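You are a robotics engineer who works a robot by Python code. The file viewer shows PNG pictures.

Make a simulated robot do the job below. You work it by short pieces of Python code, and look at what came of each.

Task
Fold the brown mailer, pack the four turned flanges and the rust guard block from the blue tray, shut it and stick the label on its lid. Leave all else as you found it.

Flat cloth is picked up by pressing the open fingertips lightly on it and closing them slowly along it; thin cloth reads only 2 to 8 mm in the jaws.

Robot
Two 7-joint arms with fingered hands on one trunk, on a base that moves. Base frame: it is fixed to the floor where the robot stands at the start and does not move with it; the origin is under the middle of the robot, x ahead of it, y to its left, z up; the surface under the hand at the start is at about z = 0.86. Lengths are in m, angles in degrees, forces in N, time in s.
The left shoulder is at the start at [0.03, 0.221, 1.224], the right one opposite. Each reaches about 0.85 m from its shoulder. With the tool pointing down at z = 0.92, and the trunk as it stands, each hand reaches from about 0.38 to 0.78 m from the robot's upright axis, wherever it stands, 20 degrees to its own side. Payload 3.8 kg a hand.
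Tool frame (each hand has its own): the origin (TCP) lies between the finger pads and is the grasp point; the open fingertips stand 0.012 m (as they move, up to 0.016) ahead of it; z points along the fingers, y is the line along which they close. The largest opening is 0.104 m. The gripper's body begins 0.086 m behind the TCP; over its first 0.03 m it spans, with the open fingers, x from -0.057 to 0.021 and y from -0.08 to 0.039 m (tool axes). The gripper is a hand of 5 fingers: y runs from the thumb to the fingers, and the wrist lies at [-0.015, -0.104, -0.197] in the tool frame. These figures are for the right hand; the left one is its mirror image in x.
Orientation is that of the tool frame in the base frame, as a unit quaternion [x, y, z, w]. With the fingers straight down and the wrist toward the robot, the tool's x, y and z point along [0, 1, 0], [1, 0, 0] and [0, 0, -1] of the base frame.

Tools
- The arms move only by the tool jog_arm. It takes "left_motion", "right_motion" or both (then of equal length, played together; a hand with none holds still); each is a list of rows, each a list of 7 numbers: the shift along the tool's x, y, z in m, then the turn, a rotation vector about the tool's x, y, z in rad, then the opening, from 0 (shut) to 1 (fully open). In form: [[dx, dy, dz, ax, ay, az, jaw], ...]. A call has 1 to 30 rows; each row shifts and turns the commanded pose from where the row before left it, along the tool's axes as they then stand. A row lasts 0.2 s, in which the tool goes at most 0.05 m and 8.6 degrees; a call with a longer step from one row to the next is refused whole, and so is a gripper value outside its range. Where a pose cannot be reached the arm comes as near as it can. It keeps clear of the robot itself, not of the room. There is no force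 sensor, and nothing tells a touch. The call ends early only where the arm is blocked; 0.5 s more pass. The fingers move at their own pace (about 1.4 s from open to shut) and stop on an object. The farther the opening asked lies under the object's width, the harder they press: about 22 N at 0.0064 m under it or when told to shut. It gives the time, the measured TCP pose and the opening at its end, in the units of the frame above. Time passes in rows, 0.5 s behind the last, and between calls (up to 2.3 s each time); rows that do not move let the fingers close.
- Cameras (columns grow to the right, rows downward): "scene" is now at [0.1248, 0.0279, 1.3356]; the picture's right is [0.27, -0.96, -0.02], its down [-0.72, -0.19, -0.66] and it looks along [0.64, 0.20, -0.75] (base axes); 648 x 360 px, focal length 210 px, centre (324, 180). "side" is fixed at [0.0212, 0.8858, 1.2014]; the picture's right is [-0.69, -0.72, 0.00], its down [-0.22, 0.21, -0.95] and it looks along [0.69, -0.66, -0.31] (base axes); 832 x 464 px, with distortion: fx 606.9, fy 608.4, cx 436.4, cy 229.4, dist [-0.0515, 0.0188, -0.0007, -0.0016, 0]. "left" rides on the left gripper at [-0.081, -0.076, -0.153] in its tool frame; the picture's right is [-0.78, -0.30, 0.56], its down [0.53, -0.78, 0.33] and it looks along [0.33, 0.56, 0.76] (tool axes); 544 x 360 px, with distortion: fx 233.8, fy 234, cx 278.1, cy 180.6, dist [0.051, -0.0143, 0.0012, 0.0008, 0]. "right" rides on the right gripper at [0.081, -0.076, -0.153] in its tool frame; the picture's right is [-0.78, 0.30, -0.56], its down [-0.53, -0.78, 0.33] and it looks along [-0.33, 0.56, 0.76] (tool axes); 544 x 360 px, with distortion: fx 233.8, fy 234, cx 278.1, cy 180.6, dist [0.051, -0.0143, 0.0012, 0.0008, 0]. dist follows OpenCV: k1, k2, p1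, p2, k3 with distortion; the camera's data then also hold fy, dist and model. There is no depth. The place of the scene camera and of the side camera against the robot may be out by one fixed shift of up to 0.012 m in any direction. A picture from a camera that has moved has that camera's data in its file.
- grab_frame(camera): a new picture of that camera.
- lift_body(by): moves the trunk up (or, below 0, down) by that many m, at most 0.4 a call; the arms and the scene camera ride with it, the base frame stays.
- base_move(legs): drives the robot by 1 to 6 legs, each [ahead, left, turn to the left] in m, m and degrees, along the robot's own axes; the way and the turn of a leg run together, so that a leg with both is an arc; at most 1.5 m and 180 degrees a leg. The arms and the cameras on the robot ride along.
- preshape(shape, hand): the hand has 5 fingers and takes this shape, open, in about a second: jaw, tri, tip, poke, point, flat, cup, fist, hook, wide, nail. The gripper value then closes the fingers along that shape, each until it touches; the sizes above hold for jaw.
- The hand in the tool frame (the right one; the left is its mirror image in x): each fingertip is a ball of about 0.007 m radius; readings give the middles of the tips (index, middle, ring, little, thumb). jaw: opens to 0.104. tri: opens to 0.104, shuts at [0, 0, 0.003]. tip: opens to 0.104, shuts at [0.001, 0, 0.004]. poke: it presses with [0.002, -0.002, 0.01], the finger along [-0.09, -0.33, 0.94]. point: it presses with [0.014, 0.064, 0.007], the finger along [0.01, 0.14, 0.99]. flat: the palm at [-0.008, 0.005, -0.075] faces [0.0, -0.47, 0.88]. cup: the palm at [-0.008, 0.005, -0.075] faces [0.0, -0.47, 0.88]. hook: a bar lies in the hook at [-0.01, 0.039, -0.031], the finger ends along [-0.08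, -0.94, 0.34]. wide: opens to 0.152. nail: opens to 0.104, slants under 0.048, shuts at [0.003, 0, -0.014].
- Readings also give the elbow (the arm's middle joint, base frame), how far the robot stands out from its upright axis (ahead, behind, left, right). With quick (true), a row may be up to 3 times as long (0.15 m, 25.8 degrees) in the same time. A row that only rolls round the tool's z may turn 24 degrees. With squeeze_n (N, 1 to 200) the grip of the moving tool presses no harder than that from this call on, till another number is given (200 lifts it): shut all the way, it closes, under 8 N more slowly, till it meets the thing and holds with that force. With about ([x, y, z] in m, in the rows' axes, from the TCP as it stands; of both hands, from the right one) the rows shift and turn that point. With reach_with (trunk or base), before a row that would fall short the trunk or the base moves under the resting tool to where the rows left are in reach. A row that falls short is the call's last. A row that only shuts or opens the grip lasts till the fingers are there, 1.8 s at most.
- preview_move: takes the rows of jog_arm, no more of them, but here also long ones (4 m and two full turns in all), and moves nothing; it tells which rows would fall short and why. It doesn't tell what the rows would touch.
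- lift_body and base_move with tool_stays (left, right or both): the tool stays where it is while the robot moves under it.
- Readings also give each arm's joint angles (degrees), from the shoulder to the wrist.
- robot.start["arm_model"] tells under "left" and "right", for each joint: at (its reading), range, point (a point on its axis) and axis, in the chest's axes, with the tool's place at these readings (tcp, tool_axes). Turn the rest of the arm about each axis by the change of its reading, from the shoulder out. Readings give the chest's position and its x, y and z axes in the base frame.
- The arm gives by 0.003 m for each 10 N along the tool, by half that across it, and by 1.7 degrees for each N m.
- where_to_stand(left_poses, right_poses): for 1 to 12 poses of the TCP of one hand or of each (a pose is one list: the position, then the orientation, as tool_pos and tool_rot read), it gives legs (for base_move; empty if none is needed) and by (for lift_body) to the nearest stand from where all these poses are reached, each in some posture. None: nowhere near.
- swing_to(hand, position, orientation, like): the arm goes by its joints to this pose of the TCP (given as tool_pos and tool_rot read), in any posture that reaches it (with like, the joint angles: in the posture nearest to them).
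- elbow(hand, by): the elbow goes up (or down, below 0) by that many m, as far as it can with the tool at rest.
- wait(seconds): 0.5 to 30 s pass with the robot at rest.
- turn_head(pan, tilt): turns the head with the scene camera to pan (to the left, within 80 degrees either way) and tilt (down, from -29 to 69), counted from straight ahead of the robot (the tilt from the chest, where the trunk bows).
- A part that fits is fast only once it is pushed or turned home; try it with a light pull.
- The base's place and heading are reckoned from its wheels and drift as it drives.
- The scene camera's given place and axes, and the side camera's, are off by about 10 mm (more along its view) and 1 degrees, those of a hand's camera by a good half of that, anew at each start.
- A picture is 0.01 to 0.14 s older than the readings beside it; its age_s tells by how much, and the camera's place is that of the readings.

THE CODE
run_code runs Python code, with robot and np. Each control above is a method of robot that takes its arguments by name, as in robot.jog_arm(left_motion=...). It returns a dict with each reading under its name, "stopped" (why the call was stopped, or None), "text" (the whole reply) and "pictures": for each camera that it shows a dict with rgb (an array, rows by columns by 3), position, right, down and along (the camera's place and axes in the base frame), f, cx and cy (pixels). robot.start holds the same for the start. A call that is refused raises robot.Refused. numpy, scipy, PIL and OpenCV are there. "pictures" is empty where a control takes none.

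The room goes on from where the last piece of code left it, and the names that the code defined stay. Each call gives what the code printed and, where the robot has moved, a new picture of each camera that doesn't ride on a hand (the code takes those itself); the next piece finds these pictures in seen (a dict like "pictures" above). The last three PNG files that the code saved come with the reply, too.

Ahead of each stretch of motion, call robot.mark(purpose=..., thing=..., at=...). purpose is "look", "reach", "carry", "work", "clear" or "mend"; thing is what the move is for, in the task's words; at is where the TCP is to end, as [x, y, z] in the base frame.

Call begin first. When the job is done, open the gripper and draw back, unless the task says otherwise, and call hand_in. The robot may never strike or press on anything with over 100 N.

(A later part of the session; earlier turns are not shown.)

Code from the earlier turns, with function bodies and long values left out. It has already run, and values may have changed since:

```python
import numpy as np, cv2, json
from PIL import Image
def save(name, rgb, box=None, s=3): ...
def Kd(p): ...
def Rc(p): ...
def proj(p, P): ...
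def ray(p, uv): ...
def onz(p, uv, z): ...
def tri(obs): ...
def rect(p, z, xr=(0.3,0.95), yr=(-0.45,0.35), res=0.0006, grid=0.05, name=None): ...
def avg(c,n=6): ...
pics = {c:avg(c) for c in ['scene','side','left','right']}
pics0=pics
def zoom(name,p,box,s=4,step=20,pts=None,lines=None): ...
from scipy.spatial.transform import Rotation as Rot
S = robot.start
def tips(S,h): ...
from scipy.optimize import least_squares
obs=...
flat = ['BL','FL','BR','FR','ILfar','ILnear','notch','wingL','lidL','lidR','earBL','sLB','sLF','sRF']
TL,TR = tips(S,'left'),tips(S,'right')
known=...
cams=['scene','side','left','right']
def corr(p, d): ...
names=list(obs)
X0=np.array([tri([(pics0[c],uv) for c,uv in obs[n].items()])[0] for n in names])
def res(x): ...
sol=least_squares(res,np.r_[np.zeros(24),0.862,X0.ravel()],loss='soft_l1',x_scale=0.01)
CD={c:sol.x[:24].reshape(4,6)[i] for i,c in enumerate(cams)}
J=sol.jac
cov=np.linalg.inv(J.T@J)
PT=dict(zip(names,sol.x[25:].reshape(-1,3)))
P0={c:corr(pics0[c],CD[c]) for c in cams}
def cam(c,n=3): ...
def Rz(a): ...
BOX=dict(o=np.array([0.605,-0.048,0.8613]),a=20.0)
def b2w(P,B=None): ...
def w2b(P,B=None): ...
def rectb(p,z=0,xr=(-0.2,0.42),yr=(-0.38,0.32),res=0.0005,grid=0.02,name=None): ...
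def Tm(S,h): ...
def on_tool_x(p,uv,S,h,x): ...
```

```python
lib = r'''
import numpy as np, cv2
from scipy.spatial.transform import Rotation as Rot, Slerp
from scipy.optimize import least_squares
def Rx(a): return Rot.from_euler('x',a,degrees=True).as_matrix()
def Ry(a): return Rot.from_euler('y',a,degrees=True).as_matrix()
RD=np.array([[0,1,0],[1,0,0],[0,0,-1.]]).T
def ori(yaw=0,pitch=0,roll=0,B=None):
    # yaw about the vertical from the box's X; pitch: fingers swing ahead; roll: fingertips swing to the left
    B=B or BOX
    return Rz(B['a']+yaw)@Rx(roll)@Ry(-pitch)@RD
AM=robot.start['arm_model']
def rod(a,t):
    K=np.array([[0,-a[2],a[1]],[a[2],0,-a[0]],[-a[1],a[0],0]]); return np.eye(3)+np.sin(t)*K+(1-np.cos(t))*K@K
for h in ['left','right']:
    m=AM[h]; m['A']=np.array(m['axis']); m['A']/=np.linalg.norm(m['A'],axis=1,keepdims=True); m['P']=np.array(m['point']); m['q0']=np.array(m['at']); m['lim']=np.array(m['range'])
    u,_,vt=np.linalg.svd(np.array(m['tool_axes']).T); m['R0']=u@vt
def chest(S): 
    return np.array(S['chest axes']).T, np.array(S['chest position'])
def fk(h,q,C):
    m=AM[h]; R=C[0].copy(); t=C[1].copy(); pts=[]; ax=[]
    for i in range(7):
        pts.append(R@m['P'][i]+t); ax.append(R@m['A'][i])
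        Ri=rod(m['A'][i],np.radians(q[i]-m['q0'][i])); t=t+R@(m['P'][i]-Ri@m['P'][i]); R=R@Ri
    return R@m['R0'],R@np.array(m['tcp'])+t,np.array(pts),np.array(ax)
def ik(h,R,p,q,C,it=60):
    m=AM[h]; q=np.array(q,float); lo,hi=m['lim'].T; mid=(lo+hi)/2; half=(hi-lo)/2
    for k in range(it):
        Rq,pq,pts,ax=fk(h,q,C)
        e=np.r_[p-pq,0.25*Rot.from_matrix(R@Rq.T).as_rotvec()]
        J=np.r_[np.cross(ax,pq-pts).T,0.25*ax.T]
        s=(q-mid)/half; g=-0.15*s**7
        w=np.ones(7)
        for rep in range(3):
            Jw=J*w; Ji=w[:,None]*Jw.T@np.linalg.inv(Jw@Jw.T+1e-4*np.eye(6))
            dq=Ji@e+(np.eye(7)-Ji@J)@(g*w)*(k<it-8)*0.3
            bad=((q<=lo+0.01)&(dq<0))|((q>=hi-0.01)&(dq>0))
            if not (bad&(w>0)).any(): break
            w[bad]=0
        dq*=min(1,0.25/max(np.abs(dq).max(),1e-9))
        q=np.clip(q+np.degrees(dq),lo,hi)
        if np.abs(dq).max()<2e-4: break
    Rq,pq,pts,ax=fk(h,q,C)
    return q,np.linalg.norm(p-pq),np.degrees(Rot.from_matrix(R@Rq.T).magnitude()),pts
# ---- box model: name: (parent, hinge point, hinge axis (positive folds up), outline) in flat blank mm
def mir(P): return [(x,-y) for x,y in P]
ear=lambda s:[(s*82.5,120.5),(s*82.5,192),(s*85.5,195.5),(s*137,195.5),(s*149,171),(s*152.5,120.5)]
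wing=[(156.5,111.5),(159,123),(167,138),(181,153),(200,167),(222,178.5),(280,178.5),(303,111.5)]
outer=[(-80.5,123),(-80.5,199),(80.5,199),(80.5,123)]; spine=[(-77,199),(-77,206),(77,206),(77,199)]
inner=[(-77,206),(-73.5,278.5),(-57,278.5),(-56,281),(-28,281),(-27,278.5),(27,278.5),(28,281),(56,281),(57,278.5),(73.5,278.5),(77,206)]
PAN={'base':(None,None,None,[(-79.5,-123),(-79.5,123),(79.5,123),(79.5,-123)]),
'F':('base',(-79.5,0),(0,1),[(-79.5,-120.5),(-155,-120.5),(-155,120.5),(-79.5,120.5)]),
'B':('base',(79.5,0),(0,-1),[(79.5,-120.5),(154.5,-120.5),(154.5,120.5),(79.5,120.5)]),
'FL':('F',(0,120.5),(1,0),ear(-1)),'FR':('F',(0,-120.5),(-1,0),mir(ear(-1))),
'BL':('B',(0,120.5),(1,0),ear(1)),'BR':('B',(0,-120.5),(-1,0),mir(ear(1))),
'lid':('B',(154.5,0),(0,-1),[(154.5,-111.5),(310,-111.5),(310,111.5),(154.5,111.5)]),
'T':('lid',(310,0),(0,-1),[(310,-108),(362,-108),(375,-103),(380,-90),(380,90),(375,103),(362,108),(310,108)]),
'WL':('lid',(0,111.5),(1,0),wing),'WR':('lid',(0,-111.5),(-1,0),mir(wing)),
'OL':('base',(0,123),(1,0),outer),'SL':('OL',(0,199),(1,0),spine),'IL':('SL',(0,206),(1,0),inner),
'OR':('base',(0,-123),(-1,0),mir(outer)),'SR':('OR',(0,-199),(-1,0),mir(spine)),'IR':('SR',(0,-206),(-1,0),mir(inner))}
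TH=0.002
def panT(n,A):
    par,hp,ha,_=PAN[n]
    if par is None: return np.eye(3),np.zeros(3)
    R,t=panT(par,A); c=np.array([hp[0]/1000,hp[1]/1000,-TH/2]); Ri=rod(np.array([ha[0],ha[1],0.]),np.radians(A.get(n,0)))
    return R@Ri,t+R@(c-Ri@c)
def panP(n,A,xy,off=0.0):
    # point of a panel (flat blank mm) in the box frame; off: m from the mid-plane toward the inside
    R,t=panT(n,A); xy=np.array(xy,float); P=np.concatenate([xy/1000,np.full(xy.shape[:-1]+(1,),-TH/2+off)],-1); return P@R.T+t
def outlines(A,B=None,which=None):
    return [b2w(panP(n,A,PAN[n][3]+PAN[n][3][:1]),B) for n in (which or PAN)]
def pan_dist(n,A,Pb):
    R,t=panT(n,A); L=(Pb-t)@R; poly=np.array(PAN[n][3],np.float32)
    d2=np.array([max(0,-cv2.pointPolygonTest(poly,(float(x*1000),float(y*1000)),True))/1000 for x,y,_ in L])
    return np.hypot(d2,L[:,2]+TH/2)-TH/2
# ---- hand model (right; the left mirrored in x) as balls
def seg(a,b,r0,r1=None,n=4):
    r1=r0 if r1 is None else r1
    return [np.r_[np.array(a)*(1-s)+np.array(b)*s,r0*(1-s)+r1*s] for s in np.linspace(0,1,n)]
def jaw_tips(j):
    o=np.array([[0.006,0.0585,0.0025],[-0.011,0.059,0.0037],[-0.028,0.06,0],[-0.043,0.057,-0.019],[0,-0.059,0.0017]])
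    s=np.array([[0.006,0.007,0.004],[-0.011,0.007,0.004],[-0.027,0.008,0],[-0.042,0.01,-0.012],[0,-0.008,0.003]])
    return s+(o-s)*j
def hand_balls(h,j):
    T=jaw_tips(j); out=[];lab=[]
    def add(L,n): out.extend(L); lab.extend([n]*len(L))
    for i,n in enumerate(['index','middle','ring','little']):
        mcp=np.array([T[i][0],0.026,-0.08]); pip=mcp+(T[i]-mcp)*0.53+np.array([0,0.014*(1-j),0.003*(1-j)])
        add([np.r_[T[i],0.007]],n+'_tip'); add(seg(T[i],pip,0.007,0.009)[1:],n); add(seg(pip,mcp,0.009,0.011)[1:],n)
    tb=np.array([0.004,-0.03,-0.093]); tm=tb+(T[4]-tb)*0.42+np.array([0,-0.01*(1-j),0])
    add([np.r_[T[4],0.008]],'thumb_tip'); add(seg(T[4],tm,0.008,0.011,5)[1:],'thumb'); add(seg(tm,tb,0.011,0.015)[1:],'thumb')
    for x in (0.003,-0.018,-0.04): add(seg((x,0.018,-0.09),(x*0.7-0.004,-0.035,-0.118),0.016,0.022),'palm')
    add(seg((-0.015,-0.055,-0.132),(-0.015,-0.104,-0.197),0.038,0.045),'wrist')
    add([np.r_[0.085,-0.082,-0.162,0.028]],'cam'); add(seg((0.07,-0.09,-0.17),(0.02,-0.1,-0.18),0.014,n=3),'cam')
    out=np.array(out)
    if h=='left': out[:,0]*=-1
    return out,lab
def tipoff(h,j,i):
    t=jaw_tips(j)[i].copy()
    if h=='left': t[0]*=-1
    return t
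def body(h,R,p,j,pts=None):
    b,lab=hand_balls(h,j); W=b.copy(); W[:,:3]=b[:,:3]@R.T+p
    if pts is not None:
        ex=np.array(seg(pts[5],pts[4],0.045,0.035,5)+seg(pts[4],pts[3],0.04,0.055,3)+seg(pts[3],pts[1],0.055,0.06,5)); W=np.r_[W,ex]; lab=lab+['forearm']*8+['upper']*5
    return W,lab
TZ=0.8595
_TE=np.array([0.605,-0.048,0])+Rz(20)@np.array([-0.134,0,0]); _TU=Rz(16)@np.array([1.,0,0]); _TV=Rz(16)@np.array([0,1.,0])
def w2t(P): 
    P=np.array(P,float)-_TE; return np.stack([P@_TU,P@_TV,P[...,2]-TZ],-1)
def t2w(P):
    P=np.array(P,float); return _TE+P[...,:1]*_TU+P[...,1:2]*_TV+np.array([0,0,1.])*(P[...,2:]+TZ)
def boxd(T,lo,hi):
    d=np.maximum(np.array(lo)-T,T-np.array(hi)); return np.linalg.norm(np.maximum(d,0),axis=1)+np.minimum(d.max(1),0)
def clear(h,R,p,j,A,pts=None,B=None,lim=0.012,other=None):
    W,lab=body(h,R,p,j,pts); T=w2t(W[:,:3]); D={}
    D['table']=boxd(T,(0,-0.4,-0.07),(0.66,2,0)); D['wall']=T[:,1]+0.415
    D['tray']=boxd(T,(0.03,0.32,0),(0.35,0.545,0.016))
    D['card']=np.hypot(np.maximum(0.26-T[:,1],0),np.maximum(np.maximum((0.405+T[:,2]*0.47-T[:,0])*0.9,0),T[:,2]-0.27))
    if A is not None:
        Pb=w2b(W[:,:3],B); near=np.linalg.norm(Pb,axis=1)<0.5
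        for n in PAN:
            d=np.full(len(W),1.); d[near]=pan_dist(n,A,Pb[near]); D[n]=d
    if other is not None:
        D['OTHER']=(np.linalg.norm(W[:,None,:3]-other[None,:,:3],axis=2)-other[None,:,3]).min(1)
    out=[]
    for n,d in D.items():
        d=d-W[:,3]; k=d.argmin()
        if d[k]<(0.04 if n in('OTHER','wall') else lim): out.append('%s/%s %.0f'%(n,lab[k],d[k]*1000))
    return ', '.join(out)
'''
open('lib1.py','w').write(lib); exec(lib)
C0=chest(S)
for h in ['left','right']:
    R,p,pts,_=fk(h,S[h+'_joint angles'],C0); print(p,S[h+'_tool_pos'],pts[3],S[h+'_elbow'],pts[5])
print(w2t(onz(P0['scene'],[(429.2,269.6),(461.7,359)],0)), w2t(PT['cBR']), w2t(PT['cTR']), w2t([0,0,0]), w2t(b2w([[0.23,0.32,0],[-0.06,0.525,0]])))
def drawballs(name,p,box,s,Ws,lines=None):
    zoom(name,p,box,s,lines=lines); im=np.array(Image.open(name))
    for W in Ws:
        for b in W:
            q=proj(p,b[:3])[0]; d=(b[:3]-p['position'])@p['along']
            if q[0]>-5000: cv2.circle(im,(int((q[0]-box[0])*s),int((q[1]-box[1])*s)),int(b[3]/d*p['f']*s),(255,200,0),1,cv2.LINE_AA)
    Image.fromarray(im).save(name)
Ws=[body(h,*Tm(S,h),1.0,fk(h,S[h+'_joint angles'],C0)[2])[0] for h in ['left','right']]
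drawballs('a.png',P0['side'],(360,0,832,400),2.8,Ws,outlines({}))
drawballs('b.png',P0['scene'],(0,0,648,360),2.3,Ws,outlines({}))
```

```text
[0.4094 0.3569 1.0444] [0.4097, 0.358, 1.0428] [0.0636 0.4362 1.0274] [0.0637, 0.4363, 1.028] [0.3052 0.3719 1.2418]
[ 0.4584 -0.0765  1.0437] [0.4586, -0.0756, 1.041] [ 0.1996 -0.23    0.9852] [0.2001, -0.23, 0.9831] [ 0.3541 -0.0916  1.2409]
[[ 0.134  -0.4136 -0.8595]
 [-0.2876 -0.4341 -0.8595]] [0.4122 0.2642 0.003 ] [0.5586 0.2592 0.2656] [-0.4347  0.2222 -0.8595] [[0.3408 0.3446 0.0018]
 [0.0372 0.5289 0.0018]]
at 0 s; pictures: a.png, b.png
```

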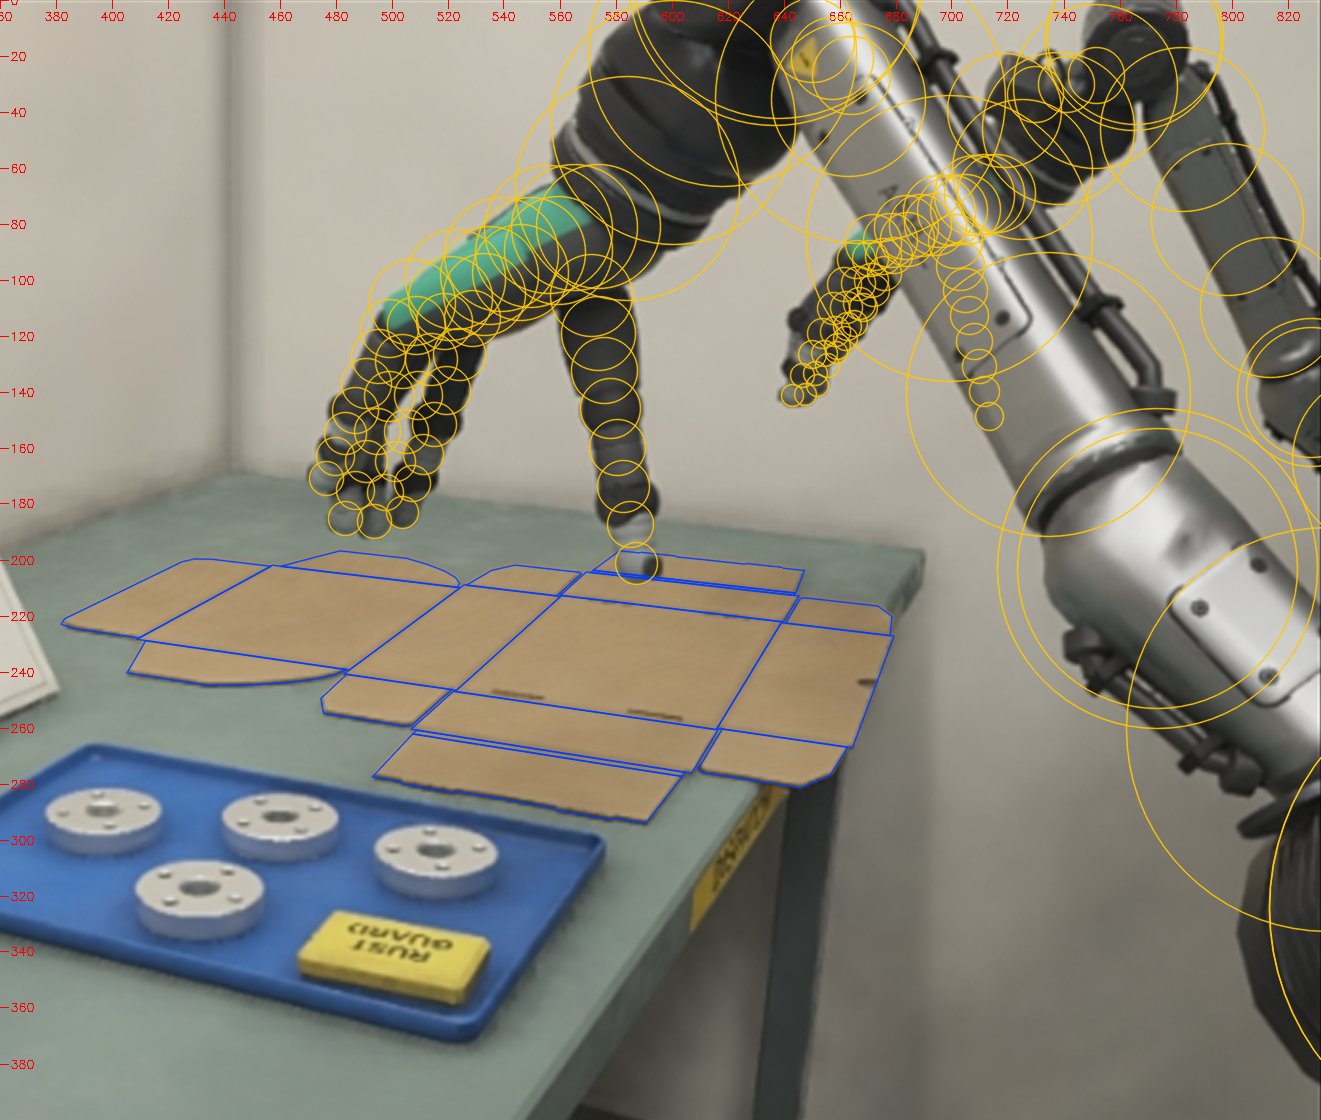

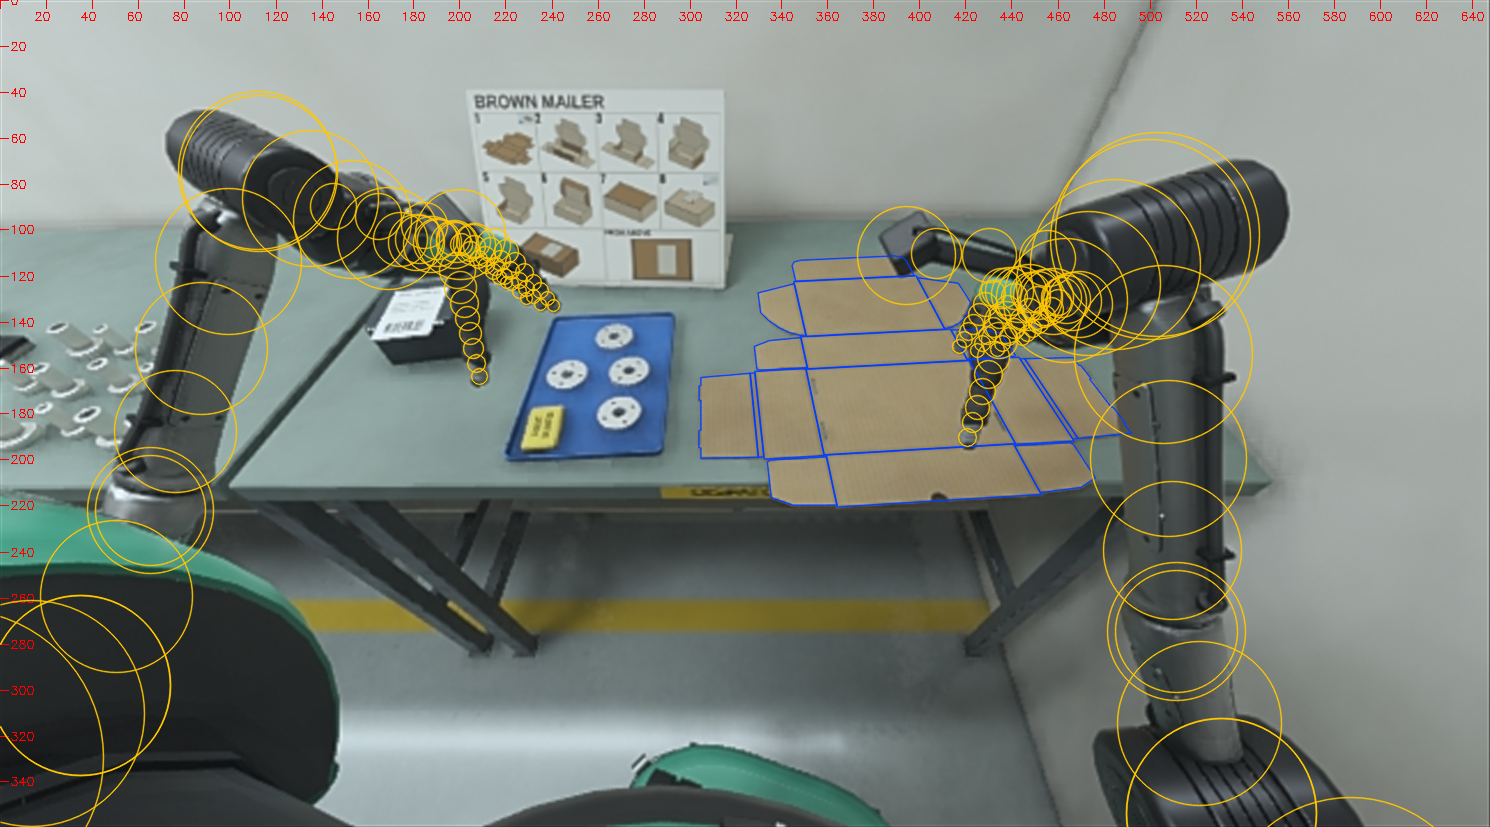

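```python
_body0=body
def body(h,R,p,j,pts=None,ax=None):
    W,lab=_body0(h,R,p,j,pts)
    if pts is not None:
        a=np.cross(pts[6]-pts[5],pts[5]-pts[4]); 
        if np.linalg.norm(a)>1e-3:
            a/=np.linalg.norm(a); W=np.r_[W,[np.r_[pts[5]+a*0.04,0.038],np.r_[pts[5]-a*0.04,0.038]]]; lab=lab+['wrist6']*2
    return W,lab
def stand(u,v,hd,dz=0):
    o=t2w([u,v,-TZ]); Rr=Rz(hd); return Rr@C0[0], o+Rr@C0[1]+[0,0,dz]
BP=dict(o=t2w([0.05,0,0.0018]),a=16.0)
keys=[('right',BOX,(0.01,-0.04,0.01),10,10),('left',BOX,(-0.143,0.09,-0.012),-30,65),('left',BOX,(-0.143,0.09,-0.012),0,65),('left',BOX,(-0.05,0.09,0.05),-20,25),
('right',BOX,(-0.08,0.03,0.04),0,0),('right',BP,(-0.08,0.03,0.1),0,0),('left',BP,(0.22,0.15,0.01),-60,50),('left',BP,(0.22,0.15,0.01),-90,50),('left',BP,(0.05,0.15,0.15),-90,50),
('left',BP,(-0.068,0.18,-0.012),-20,65),('left',BP,(0,0.14,0.13),-90,20),('left',BP,(0,0.12,0.02),-90,0),('left',BP,(0,0.12,0.02),90,0),
('right',BP,(-0.068,-0.18,-0.012),0,65),('right',BP,(-0.068,-0.18,-0.012),20,65),('right',BP,(0,-0.14,0.13),90,20),('right',BP,(0,-0.12,0.02),90,0),('right',BP,(0,-0.12,0.02),-90,0),('left',BP,(0,0.03,0.01),-20,10)]
for st in [(-0.4347,0.2222,0),(-0.45,0.08,16),(-0.52,0.1,10)]:
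    C=stand(*st); print('stand',st)
    for h,B,P,yaw,pit in keys:
        q=np.array(S[h+'_joint angles'],float); R0,p0,_,_=fk(h,q,C)
        R=ori(yaw,pit,B=B); p=b2w(P,B); sl=Slerp([0,1],Rot.from_matrix([R0,R]))
        for s in np.linspace(0.2,1,5): q,e,er,pts=ik(h,sl(s).as_matrix(),p0+(p-p0)*s,q,C,30)
        print('  ',h,P,yaw,pit,q.round(0),'err %.0f %.0f'%(e*1000,er),'elbow',w2t(pts[3]).round(2),clear(h,R,p,0,None,pts))
```

```text
stand (-0.4347, 0.2222, 0)
   right (0.01, -0.04, 0.01) 10 10 [ 38.  13. -26.  77.  32. -56.  -9.] err 0 0 elbow [-0.31 -0.1   0.14] table/thumb_tip -1
   left (-0.143, 0.09, -0.012) -30 65 [-23. -19. -14.  94. -19.  31.  -5.] err 0 0 elbow [-0.47  0.36  0.11] table/ring_tip -7
   left (-0.143, 0.09, -0.012) 0 65 [   3.   -3.  -53.   76. -108.  -77.  105.] err 0 0 elbow [-0.34  0.39  0.07] table/index_tip 1
   left (-0.05, 0.09, 0.05) -20 25 [ 23.  15. -46. 109. -22. -69.  52.] err 0 0 elbow [-0.22  0.45  0.1 ] 
   right (-0.08, 0.03, 0.04) 0 0 [ 30.  14. -32. 103.  16. -81.  16.] err 0 0 elbow [-0.34 -0.09  0.12] 
   right (-0.08, 0.03, 0.1) 0 0 [ 25.  20. -30. 125.  17. -96.  25.] err 0 0 elbow [-0.37 -0.12  0.11] 
   left (0.22, 0.15, 0.01) -60 50 [  44.    8.   -3.   36.  106.  -49. -105.] err 0 0 elbow [-0.13  0.4   0.16] table/wrist6 -18, tray/wrist6 -34
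   left (0.22, 0.15, 0.01) -90 50 [  58.   10.   -4.   18.   99.  -79. -108.] err 72 3 elbow [-0.09  0.4   0.22] table/thumb_tip -4, tray/wrist -2
   left (0.05, 0.15, 0.15) -90 50 [ 28.  18.  -6.  86. 100. -71. -69.] err 0 0 elbow [-0.19  0.47  0.12] 
   left (-0.068, 0.18, -0.012) -20 65 [-31. -16.  -8. 103. -18.  32.  -0.] err 0 0 elbow [-0.5   0.38  0.12] table/ring_tip -1
   left (0, 0.14, 0.13) -90 20 [ 35.  30. -25. 102.  79. -72. -40.] err 0 0 elbow [-0.16  0.51  0.16] 
   left (0, 0.12, 0.02) -90 0 [ 41.  24. -41.  90.  63. -74. -36.] err 0 0 elbow [-0.14  0.47  0.16] table/index_tip 11
   left (0, 0.12, 0.02) 90 0 [  83.   -2. -101.   54.   77. -111.  163.] err 0 0 elbow [-0.08  0.31  0.31] table/index_tip 11
   right (-0.068, -0.18, -0.012) 0 65 [-10.  26.  -4.  88.  -0.  32.  25.] err 0 0 elbow [-0.53 -0.11  0.1 ] table/index_tip 4
   right (-0.068, -0.18, -0.012) 20 65 [ 16.  55. -48.  74.  30.  53.  23.] err 0 0 elbow [-0.47 -0.23  0.19] table/ring_tip -1
   right (0, -0.14, 0.13) 90 20 [  75.   20.  -28.   22.   88. -111. -103.] err 0 0 elbow [-0.23 -0.16  0.3 ] 
   right (0, -0.12, 0.02) 90 0 [ 60.  21. -34.  45.  76. -97. -96.] err 0 0 elbow [-0.26 -0.15  0.23] table/index_tip 11
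   right (0, -0.12, 0.02) -90 0 [  36.   -8.  -11.   77.  -40. -104.   76.] err 0 0 elbow [-0.28 -0.    0.14] table/index_tip 11
   left (0, 0.03, 0.01) -20 10 [ 35.   7. -54.  94.  -7. -76.  52.] err 0 0 elbow [-0.18  0.39  0.12] table/thumb_tip -1
stand (-0.45, 0.08, 16)
   right (0.01, -0.04, 0.01) 10 10 [ 29.  15. -25.  91.  15. -61.  13.] err 0 0 elbow [-0.28 -0.21  0.12] table/thumb_tip -1
   left (-0.143, 0.09, -0.012) -30 65 [-14.  12. -26.  98.   7.  25.  -5.] err 0 0 elbow [-0.49  0.35  0.08] table/ring_tip -7
   left (-0.143, 0.09, -0.012) 0 65 [  -9.    5.  -42.   91. -121.  -53.  115.] err 0 0 elbow [-0.47  0.31  0.07] table/index_tip 1
   left (-0.05, 0.09, 0.05) -20 25 [ 20.  19. -39. 111.  -6. -56.  34.] err 0 0 elbow [-0.32  0.38  0.1 ] 
   right (-0.08, 0.03, 0.04) 0 0 [ 26.  10. -34. 107.   2. -88.  32.] err 0 0 elbow [-0.29 -0.18  0.11] 
   right (-0.08, 0.03, 0.1) 0 0 [  21.   10.  -35.  127.   -4. -105.   35.] err 0 0 elbow [-0.31 -0.17  0.09] 
   left (0.22, 0.15, 0.01) -60 50 [  64.    2.   -3.    4.  104.  -63. -117.] err 49 1 elbow [-0.15  0.31  0.25] table/thumb_tip -4, tray/wrist6 -10
   left (0.22, 0.15, 0.01) -90 50 [  62.    6.   -9.   17.   96.  -85. -106.] err 120 8 elbow [-0.16  0.33  0.24] table/thumb_tip -4, tray/wrist -2
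   left (0.05, 0.15, 0.15) -90 50 [ 45.  15. -12.  61. 106. -88. -80.] err 0 0 elbow [-0.21  0.37  0.17] 
   left (-0.068, 0.18, -0.012) -20 65 [-19.  21. -21. 102.  20.  29. -10.] err 0 0 elbow [-0.5   0.39  0.1 ] table/ring_tip -1
   left (0, 0.14, 0.13) -90 20 [ 44.  26. -28.  87.  91. -83. -58.] err 0 0 elbow [-0.23  0.42  0.18] 
   left (0, 0.12, 0.02) -90 0 [ 47.  22. -42.  80.  73. -80. -55.] err 0 0 elbow [-0.22  0.39  0.18] table/index_tip 11
   left (0, 0.12, 0.02) 90 0 [  81.    3.  -97.   64.   64. -111.  152.] err 0 0 elbow [-0.14  0.29  0.29] table/index_tip 11
   right (-0.068, -0.18, -0.012) 0 65 [-23. -14.  19. 104. -44.  36.  39.] err 0 0 elbow [-0.52 -0.08  0.1 ] table/index_tip 4
   right (-0.068, -0.18, -0.012) 20 65 [-25.  28.  -0.  98.  -0.  37.  25.] err 0 0 elbow [-0.52 -0.28  0.12] table/ring_tip -1
   right (0, -0.14, 0.13) 90 20 [ 41.  35. -12.  78.  96. -98. -71.] err 0 0 elbow [-0.25 -0.3   0.19] 
   right (0, -0.12, 0.02) 90 0 [ 39.  33. -24.  80.  76. -91. -71.] err 0 0 elbow [-0.25 -0.29  0.17] table/index_tip 11
   right (0, -0.12, 0.02) -90 0 [  29.  -16.   -5.   86.  -53. -111.   81.] err 0 0 elbow [-0.28 -0.06  0.12] table/index_tip 11
   left (0, 0.03, 0.01) -20 10 [ 31.  13. -50. 101.   3. -68.  36.] err 0 0 elbow [-0.27  0.34  0.12] table/thumb_tip -1
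stand (-0.52, 0.1, 10)
   right (0.01, -0.04, 0.01) 10 10 [ 46.   6. -30.  62.  21. -51.   4.] err 0 0 elbow [-0.3  -0.16  0.17] table/thumb_tip -1
   left (-0.143, 0.09, -0.012) -30 65 [ -7.   5. -19.  91.   1.  24.   1.] err 0 0 elbow [-0.49  0.34  0.07] table/ring_tip -7
   left (-0.143, 0.09, -0.012) 0 65 [  -0.    2.  -38.   83. -115.  -53.  114.] err 0 0 elbow [-0.47  0.31  0.07] table/index_tip 1
   left (-0.05, 0.09, 0.05) -20 25 [ 27.  18. -36.  99.  -4. -53.  35.] err 0 0 elbow [-0.33  0.37  0.11] 
   right (-0.08, 0.03, 0.04) 0 0 [ 40.   4. -36.  85.   8. -79.  27.] err 0 0 elbow [-0.32 -0.15  0.14] 
   right (-0.08, 0.03, 0.1) 0 0 [ 34.   8. -36. 109.   5. -97.  33.] err 0 0 elbow [-0.35 -0.16  0.12] 
   left (0.22, 0.15, 0.01) -60 50 [  60.    5.    0.   16.  101.  -58. -109.] err 91 1 elbow [-0.21  0.31  0.23] table/thumb_tip -4, tray/wrist -2
   left (0.22, 0.15, 0.01) -90 50 [  69.    9.   -6.    5.   95.  -83. -109.] err 158 9 elbow [-0.19  0.33  0.27] table/thumb_tip -4, tray/wrist -2
   left (0.05, 0.15, 0.15) -90 50 [ 58.  15. -10.  36. 103. -90. -90.] err 0 0 elbow [-0.21  0.36  0.22] 
   left (-0.068, 0.18, -0.012) -20 65 [-13.  13. -14.  96.  12.  25.  -4.] err 0 0 elbow [-0.51  0.38  0.08] table/ring_tip -1
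   left (0, 0.14, 0.13) -90 20 [ 51.  24. -26.  71.  89. -83. -63.] err 0 0 elbow [-0.24  0.4   0.2 ] 
   left (0, 0.12, 0.02) -90 0 [ 53.  19. -39.  63.  73. -79. -62.] err 0 0 elbow [-0.23  0.37  0.2 ] table/index_tip 11
   left (0, 0.12, 0.02) 90 0 [  77.   -3.  -85.   40.   50. -108.  137.] err 0 0 elbow [-0.2   0.24  0.28] table/index_tip 11
   right (-0.068, -0.18, -0.012) 0 65 [ -8.  -4.  11.  91. -38.  29.  36.] err 0 0 elbow [-0.54 -0.1   0.07] table/index_tip 4
   right (-0.068, -0.18, -0.012) 20 65 [  1.  37. -22.  82.  14.  36.  20.] err 0 0 elbow [-0.52 -0.29  0.12] table/ring_tip -1
   right (0, -0.14, 0.13) 90 20 [  70.   18.  -22.   32.   85. -102.  -91.] err 0 0 elbow [-0.26 -0.23  0.28] 
   right (0, -0.12, 0.02) 90 0 [ 63.  15. -31.  38.  71. -91. -89.] err 0 0 elbow [-0.26 -0.21  0.24] table/index_tip 11
   right (0, -0.12, 0.02) -90 0 [  49.  -13.  -11.   55.  -39. -105.   92.] err 0 0 elbow [-0.29 -0.08  0.18] table/index_tip 11
   left (0, 0.03, 0.01) -20 10 [ 37.  12. -46.  88.   6. -64.  35.] err 0 0 elbow [-0.29  0.34  0.13] table/thumb_tip -1
at 0 s; pictures: none, as the robot has not moved
```

```python
lib2=r'''
from scipy.interpolate import PchipInterpolator, CubicSpline
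from scipy.optimize import brentq
HS=['left','right']
def K(R,p,j): return (np.array(R,float),np.array(p,float),float(j))
def at_tip(h,i,P,R,j,B=None):
    # pose that puts fingertip i at the box point P
    return K(R,b2w(P,B)-R@tipoff(h,j,i),j)
def at(P,R,j,B=None): return K(R,b2w(P,B),j)
def path(keys,v=0.035,w=7.0,n=None,ease=(True,True),dj=0.14):
    # smooth rows through the key poses; keys[0] is where the tool is
    P=np.array([k[1] for k in keys]); J=np.array([k[2] for k in keys])
    Q=Rot.from_matrix([k[0] for k in keys]).as_quat()
    for i in range(1,len(Q)):
        if Q[i]@Q[i-1]<0: Q[i]*=-1
    vv=np.broadcast_to(v,(len(keys)-1,))
    d=[max(np.linalg.norm(P[i+1]-P[i])/vv[i],np.degrees(Rot.from_matrix(keys[i][0].T@keys[i+1][0]).magnitude())/w,abs(J[i+1]-J[i])/dj,0.05) for i in range(len(keys)-1)]
    t=np.r_[0,np.cumsum(d)]; f=PchipInterpolator(t,np.c_[P,Q,J])
    N=n or int(np.ceil(t[-1]+0.7*sum(ease)))
    while True:
        wts=np.ones(N)
        if N>3:
            if ease[0]: wts[0]*=0.45; wts[1]*=0.85
            if ease[1]: wts[-1]*=0.45; wts[-2]*=0.85
        Y=f(np.cumsum(wts)/wts.sum()*t[-1])
        out=[K(Rot.from_quat(y[3:7]).as_matrix(),y[:3],np.clip(y[7],0,1)) for y in Y]
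        r=rows(keys[0],out)
        if n or (np.linalg.norm(r[:,:3],axis=1).max()<0.049 and np.linalg.norm(r[:,3:6],axis=1).max()<0.148): return out
        N+=1
def rows(k0,ks):
    out=[]; R,p=k0[0],k0[1]
    for R1,p1,j in ks:
        out.append(np.r_[R.T@(p1-p),Rot.from_matrix(R.T@R1).as_rotvec(),j]); R,p=R1,p1
    return np.array(out)
def both(kl,kr,vl=0.035,vr=0.035,**kw):
    n=max(len(path(kl,vl,**kw)),len(path(kr,vr,**kw)))
    return path(kl,vl,n=n,**kw),path(kr,vr,n=n,**kw)
def pad(L,R):
    if L is not None and R is not None:
        n=max(len(L),len(R)); L=L+[L[-1]]*(n-len(L)); R=R+[R[-1]]*(n-len(R))
    return L,R
def check(L=None,R=None,A=None,every=1,B=None,lim=0.012,prev=True):
    L,R=pad(L,R); ps={'left':L,'right':R}; C=chest(S); q={h:np.array(S[h+'_joint angles'],float) for h in HS}
    n=len(L or R)
    for i in range(n):
        st={}
        for h in HS:
            k=ps[h][i] if ps[h] else CMD[h]
            q[h],e,er,pts=ik(h,k[0],k[1],q[h],C,25); st[h]=(k,pts,e,er)
        if i%every and i<n-1: continue
        Ai=A[min(i,len(A)-1)] if isinstance(A,list) else A
        for h,o in (('left','right'),('right','left')):
            if ps[h] or (Ai is not None and isinstance(A,list)):
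                k,pts,e,er=st[h]; W=body(o,*st[o][0],st[o][1])[0]
                c=clear(h,*k,Ai,pts,B,lim,W)
                if ps[h] or c: print(i,h[0],(w2b(k[1],B)*1000).round(0),'j%.2f'%k[2],q[h].round(0) if ps[h] else '',('ERR %.0f %.0f'%(e*1000,er) if e>0.003 or er>1 else ''),c)
    if prev and n<=30:
        a={h+'_motion':rows(CMD[h],ps[h]).tolist() for h in HS if ps[h]}
        print(robot.preview_move(**a)['text'][:900])
def report():
    for h in HS:
        R,p=Tm(S,h); k=CMD[h]
        print(h,'box',(w2b(p)*1000).round(1),'off cmd (box axes, mm)',((p-k[1])@Rz(BOX['a'])*1000).round(1),'%.1f deg'%np.degrees(Rot.from_matrix(R@k[0].T).magnitude()),'w',S[h+'_grip_width'],S[h+'_joint angles'],'elbow',w2t(S[h+'_elbow']).round(2))
    print('t',S['t'],'stopped',S['stopped'],'chest',S['chest position'],S['robot x, y, heading'])
def go(L=None,R=None,rep=True,**kw):
    global S
    L,R=pad(L,R); ps={'left':L,'right':R}; n=len(L or R)
    for a in range(0,n,30):
        arg={h+'_motion':rows(CMD[h],ps[h][a:a+30]).tolist() for h in HS if ps[h]}
        S=robot.jog_arm(**arg,**kw)
        for h in HS:
            if ps[h]: CMD[h]=ps[h][a:a+30][-1]
        if S['stopped']:
            report(); print(S['text'][:700]); raise RuntimeError('stopped')
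    if rep: report()
def sync(h):
    CMD[h]=K(*Tm(S,h),CMD[h][2])
def touch(h,k,n,A,parts,side=-1,gap=0.0,B=None):
    # shift pose k along the panel's normal till the named parts just touch its outer (-1) or inner (+1) face
    b,lab=hand_balls(h,k[2]); m=np.array([l.split('_')[0] in parts for l in lab]); b=b[m]
    sub=[]
    for i in range(len(b)-1):
        if np.linalg.norm(b[i,:3]-b[i+1,:3])<0.02: sub+= [b[i]*(1-s)+b[i+1]*s for s in (0.25,0.5,0.75)]
    b=np.r_[b,sub] if sub else b
    nb=panT(n,A)[0][:,2]*side; Pb=w2b(b[:,:3]@k[0].T+k[1],B)
    s=0.04
    while s>-0.04:
        d=(pan_dist(n,A,Pb+nb*s)-b[:,3]).min()-gap
        if d<0.0001: break
        s-=d
    return K(k[0],k[1]+Rz((B or BOX)['a'])@nb*s,k[2])
def mark(purpose,thing,k): robot.mark(purpose=purpose,thing=thing,at=[round(float(x),4) for x in k[1]])
'''
open('lib2.py','w').write(lib2); exec(lib2)
CMD={h:K(*Tm(S,h),1.0) for h in HS}
RH=ori(-75,25)
Lk=[CMD['left'],at_tip('left',4,(0.012,0.13,0.075),ori(-70,24),0.05),at_tip('left',4,(0.015,0.085,0.025),RH,0),at_tip('left',4,(0.015,0.085,0.0055),RH,0)]
RF=ori(0,60)
Rk=[CMD['right'],at_tip('right',4,(-0.185,0.04,0.02),ori(-3,50),0.55),at_tip('right',4,(-0.172,0.04,-0.018),RF,0.45),at_tip('right',4,(-0.146,0.04,-0.023),RF,0.4)]
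L,R=both(Lk,Rk,[0.04,0.03,0.008],[0.035,0.02,0.01])
check(L,R,{})
```

```text
0 l [-40. 426. 180.] j0.92 [  6.  48.  19. 130.  52. -92.  16.]  
0 r [-149.   25.  173.] j0.97 [  31.    7.  -27.  126.    1. -111.   28.]  
1 l [-31. 385. 176.] j0.78 [  9.  48.  12. 129.  53. -85.  14.]  
1 r [-153.   27.  161.] j0.92 [  25.   11.  -29.  130.   -1. -103.   29.]  
2 l [-21. 339. 169.] j0.63 [ 13.  48.   4. 126.  53. -78.  11.]  
2 r [-157.   30.  147.] j0.87 [ 18.  15. -30. 135.  -4. -92.  30.]  
3 l [-12. 298. 160.] j0.50 [ 17.  45.  -3. 123.  53. -72.   6.]  
3 r [-159.   32.  132.] j0.81 [ 11.  20. -31. 137.  -8. -80.  32.]  
4 l [ -5. 259. 148.] j0.38 [ 21.  42.  -9. 118.  54. -67.  -0.]  
4 r [-161.   33.  117.] j0.76 [  4.  24. -32. 137. -13. -68.  35.]  
5 l [  2. 223. 136.] j0.28 [ 24.  38. -14. 113.  55. -63.  -7.]  
5 r [-163.   35.  101.] j0.71 [ -2.  27. -32. 136. -19. -55.  40.]  
6 l [  7. 191. 121.] j0.19 [ 27.  35. -18. 108.  57. -59. -13.]  
6 r [-164.   36.   85.] j0.66 [ -7.  28. -31. 134. -27. -44.  45.]  
7 l [ 11. 162. 106.] j0.12 [ 29.  31. -22. 102.  59. -56. -20.]  
7 r [-164.   38.   69.] j0.61 [-13.  27. -29. 130. -37. -32.  51.]  
8 l [ 14. 135.  91.] j0.07 [ 31.  28. -24.  97.  62. -54. -26.]  
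8 r [-164.   39.   52.] j0.56 [-18.  21. -25. 125. -49. -18.  57.]  
9 l [ 16. 111.  73.] j0.04 [ 33.  25. -27.  91.  64. -52. -32.]  
9 r [-163.   39.   32.] j0.51 [-24.   5. -15. 118. -63.   4.  61.]  
10 l [16. 87. 47.] j0.01 [ 35.  21. -29.  83.  67. -49. -40.]  
10 r [-160.   40.   14.] j0.46 [-25.  -7.  -7. 111. -60.  21.  50.]  
11 l [17. 79. 29.] j0.00 [ 35.  19. -29.  79.  69. -48. -44.]  
11 r [-156.   40.    8.] j0.44 [-24.  -7.  -7. 108. -56.  22.  46.]  
12 l [17. 79. 18.] j0.00 [ 35.  19. -30.  78.  69. -47. -46.]  table/thumb_tip 6, base/thumb_tip 4
12 r [-148.   40.    4.] j0.41 [-22.  -6.  -7. 107. -53.  21.  44.]  
13 l [17. 79. 13.] j0.00 [ 34.  19. -30.  77.  70. -47. -47.]  table/thumb_tip 0, base/thumb_tip -2
13 r [-139.   40.    3.] j0.40 [-20.  -6.  -8. 105. -51.  20.  42.]  F/thumb 9
14 l [17. 79. 12.] j0.00 [ 34.  19. -30.  77.  70. -47. -47.]  table/thumb_tip -1, base/thumb_tip -3
14 r [-134.   40.    3.] j0.40 [-19.  -5.  -9. 104. -49.  19.  41.]  table/thumb_tip 7, F/thumb 7
every row is in reach
left fingertips at the last pose, as now bent (base frame): [[0.619, -0.017, 0.896], [0.634, -0.008, 0.895], [0.647, 0.002, 0.899], [0.653, 0.02, 0.915], [0.563, 0.074, 0.847]]
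right fingertips at the last pose, as now bent (base frame): [[0.493, -0.041, 0.915], [0.5, -0.056, 0.915], [0.503, -0.073, 0.917], [0.492, -0.093, 0.925], [0.44, -0.067, 0.814]]
at 0 s; pictures: scene, side
```

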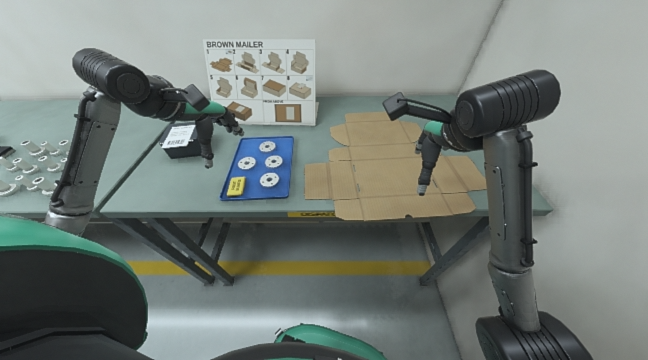

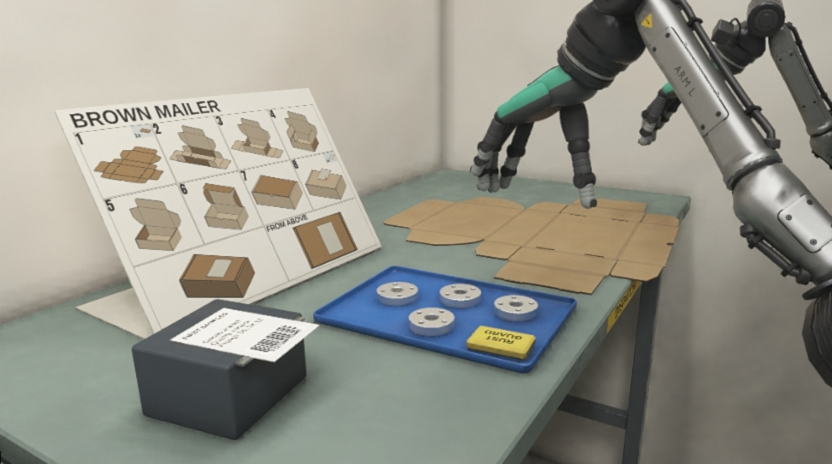

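```python
Lk=[CMD['left'],at_tip('left',4,(0.012,0.13,0.075),ori(-70,24),0.05),at_tip('left',4,(0.015,0.085,0.018),RH,0)]
Rk=[CMD['right'],at_tip('right',4,(-0.187,0.04,0.025),ori(-3,50),0.55),at_tip('right',4,(-0.172,0.04,-0.021),RF,0.4)]
L,R=both(Lk,Rk,[0.04,0.025],[0.035,0.02])
mark('reach','brown mailer: base and front wall',R[-1])
go(L,R)
print(S['left_fingertips'],S['right_fingertips'])
def shots(cs=('scene','side','left','right'),n=3):
    global P
    P={c:cam(c,n) for c in cs}; return P
shots()
allt=np.r_[tips(S,'left'),tips(S,'right')]
zoom('a.png',P['side'],(370,60,832,380),3,pts=allt,lines=outlines({}))
zoom('b.png',P['left'],(0,0,544,360),2.5,pts=allt,lines=outlines({}))
zoom('c.png',P['right'],(0,0,544,360),2.5,pts=allt,lines=outlines({}))
```

```text
left box [13.9 76.6 26.9] off cmd (box axes, mm) [-2.6 -2.7  2.8] 0.2 deg w 0.0001 [32.9, 15.2, -24.3, 79.4, 64.5, -51.3, -45.8] elbow [-0.17  0.44  0.13]
right box [-162.5   40.1    5. ] off cmd (box axes, mm) [-2.5  0.1  0.2] 0.2 deg w 0.0393 [-20.1, 12.9, -19.3, 108.5, 12.2, 15.6, -9.0] elbow [-0.57 -0.03  0.09]
t 4.8 stopped None chest [-0.0105, 0.0003, 1.2271] [0.0024, -0.0018, -0.0]
[[-0.0051, -0.0014, 0.0024], [0.012, 0.0029, 0.0034], [0.027, 0.0043, 0.0006], [0.0434, 0.0051, -0.012], [0.0034, 0.0136, -0.0051]] [[0.0058, 0.0266, 0.0042], [-0.0107, 0.0265, 0.0044], [-0.0271, 0.0276, -0.0002], [-0.043, 0.03, -0.0125], [-0.0001, -0.0271, 0.0029]]
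at 5 s; pictures: scene, side, a.png, b.png, c.png
```

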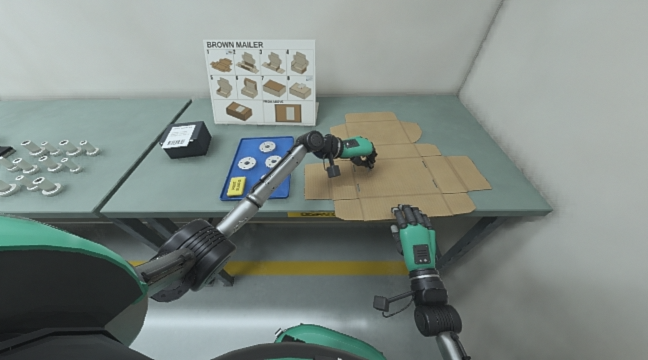

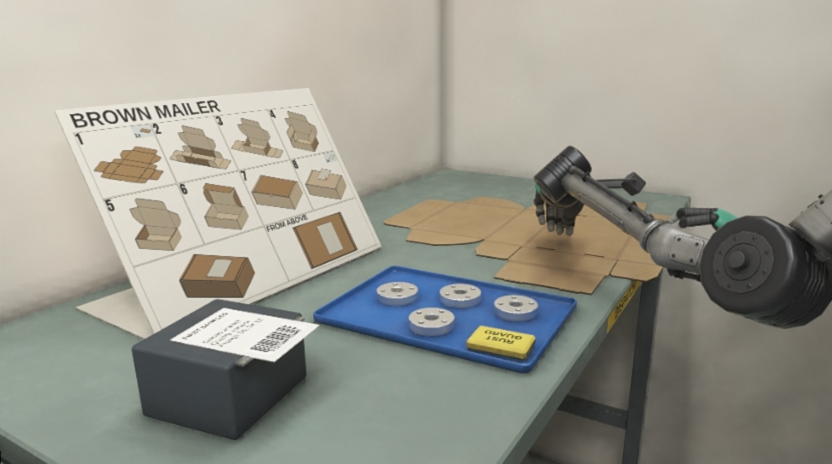

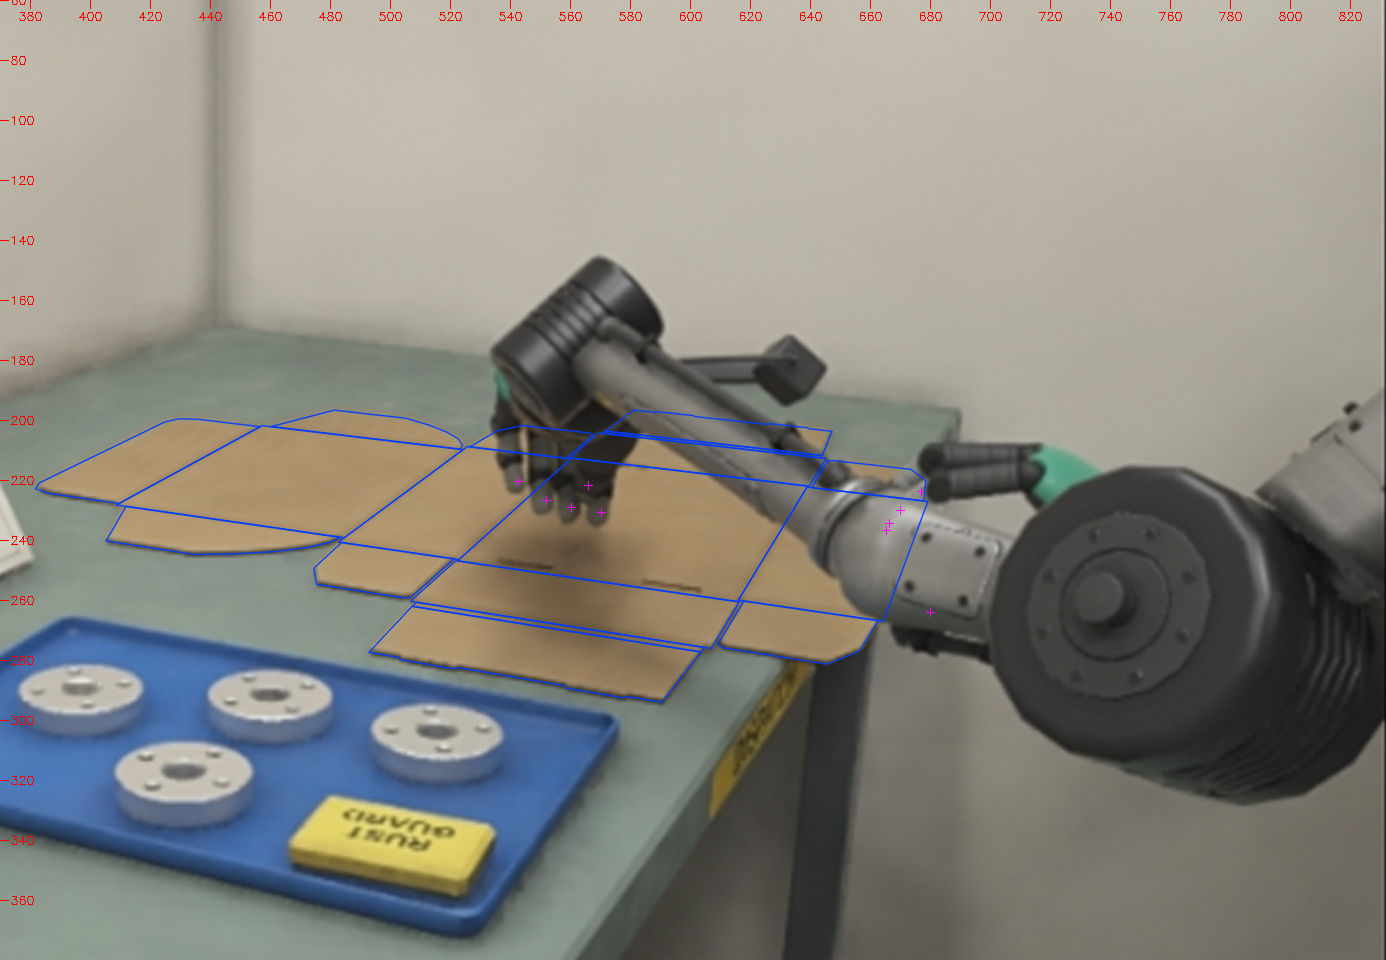

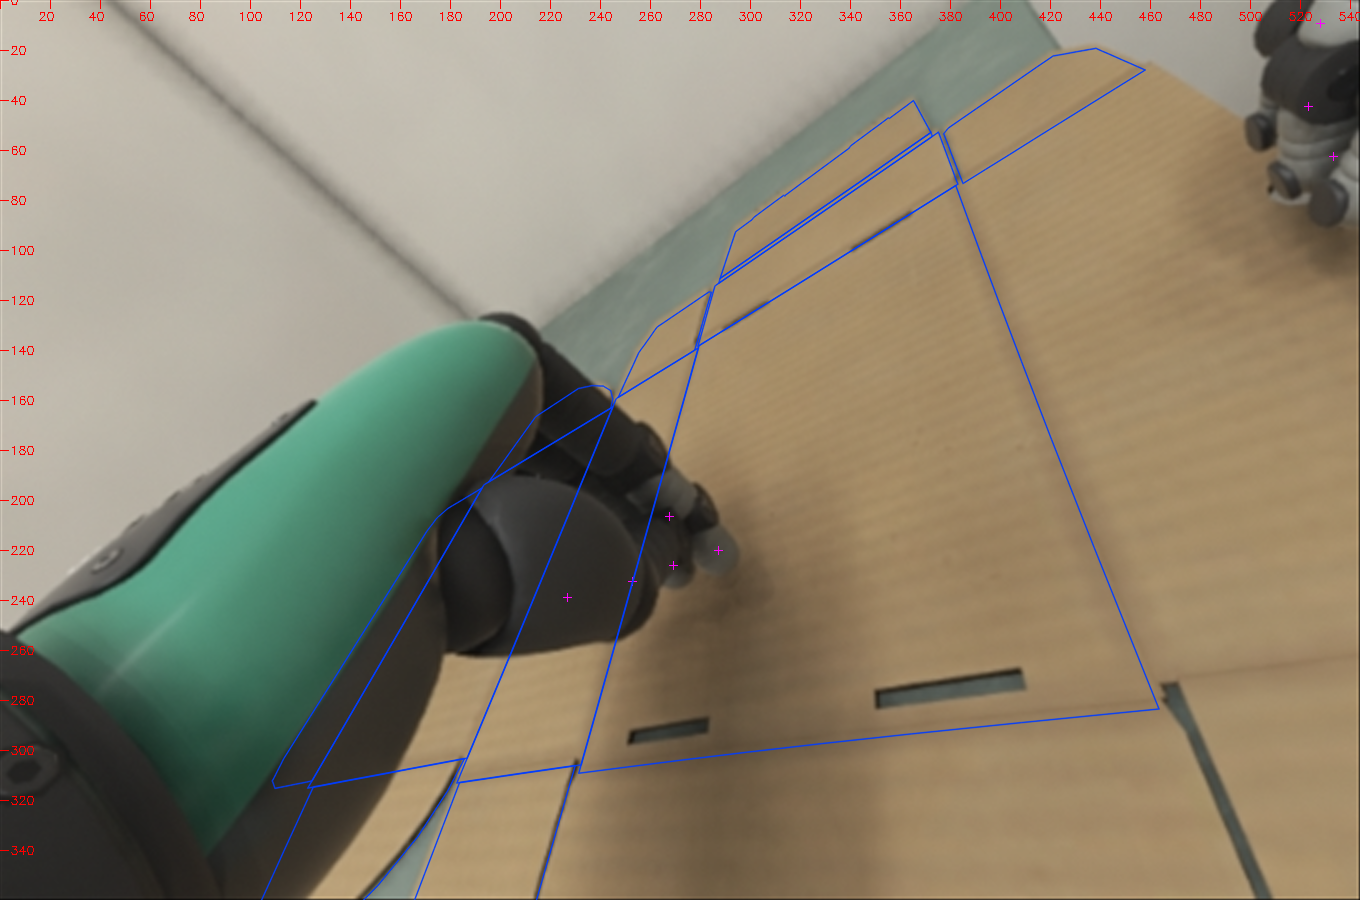

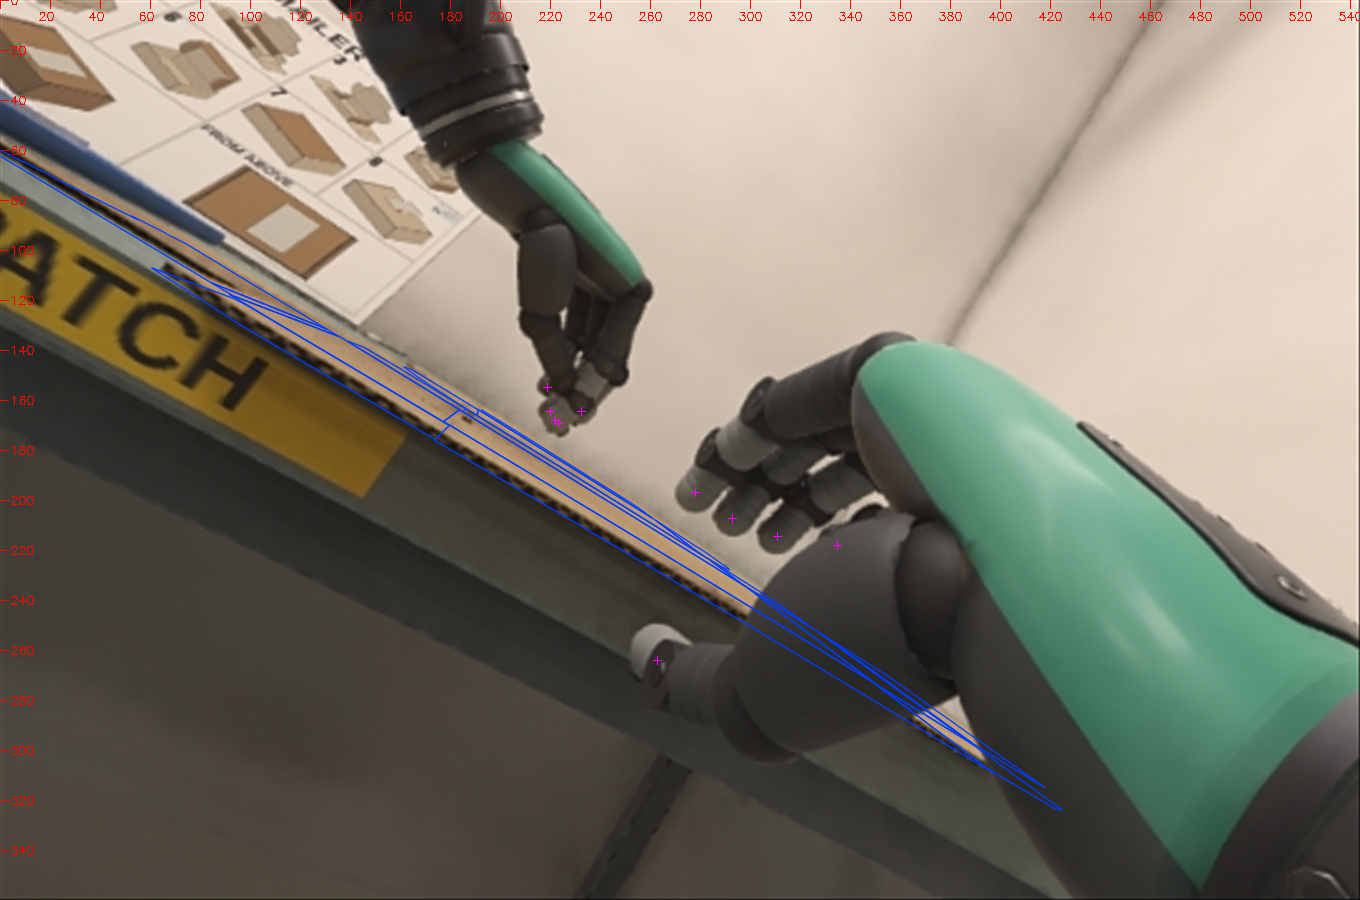

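```python
r=robot.grab_frame(camera='left'); print(r['text'][:1200])
raw1={c:avg(c,4) for c in ['left','right','scene','side']}
zoom('a.png',raw1['left'],(230,230,544,360),4.5)
zoom('b.png',raw1['right'],(0,0,260,220),5)
zoom('c.png',raw1['left'],(230,0,544,180),4.5)
```

```text
taken
at 5 s; pictures: a.png, b.png, c.png
```

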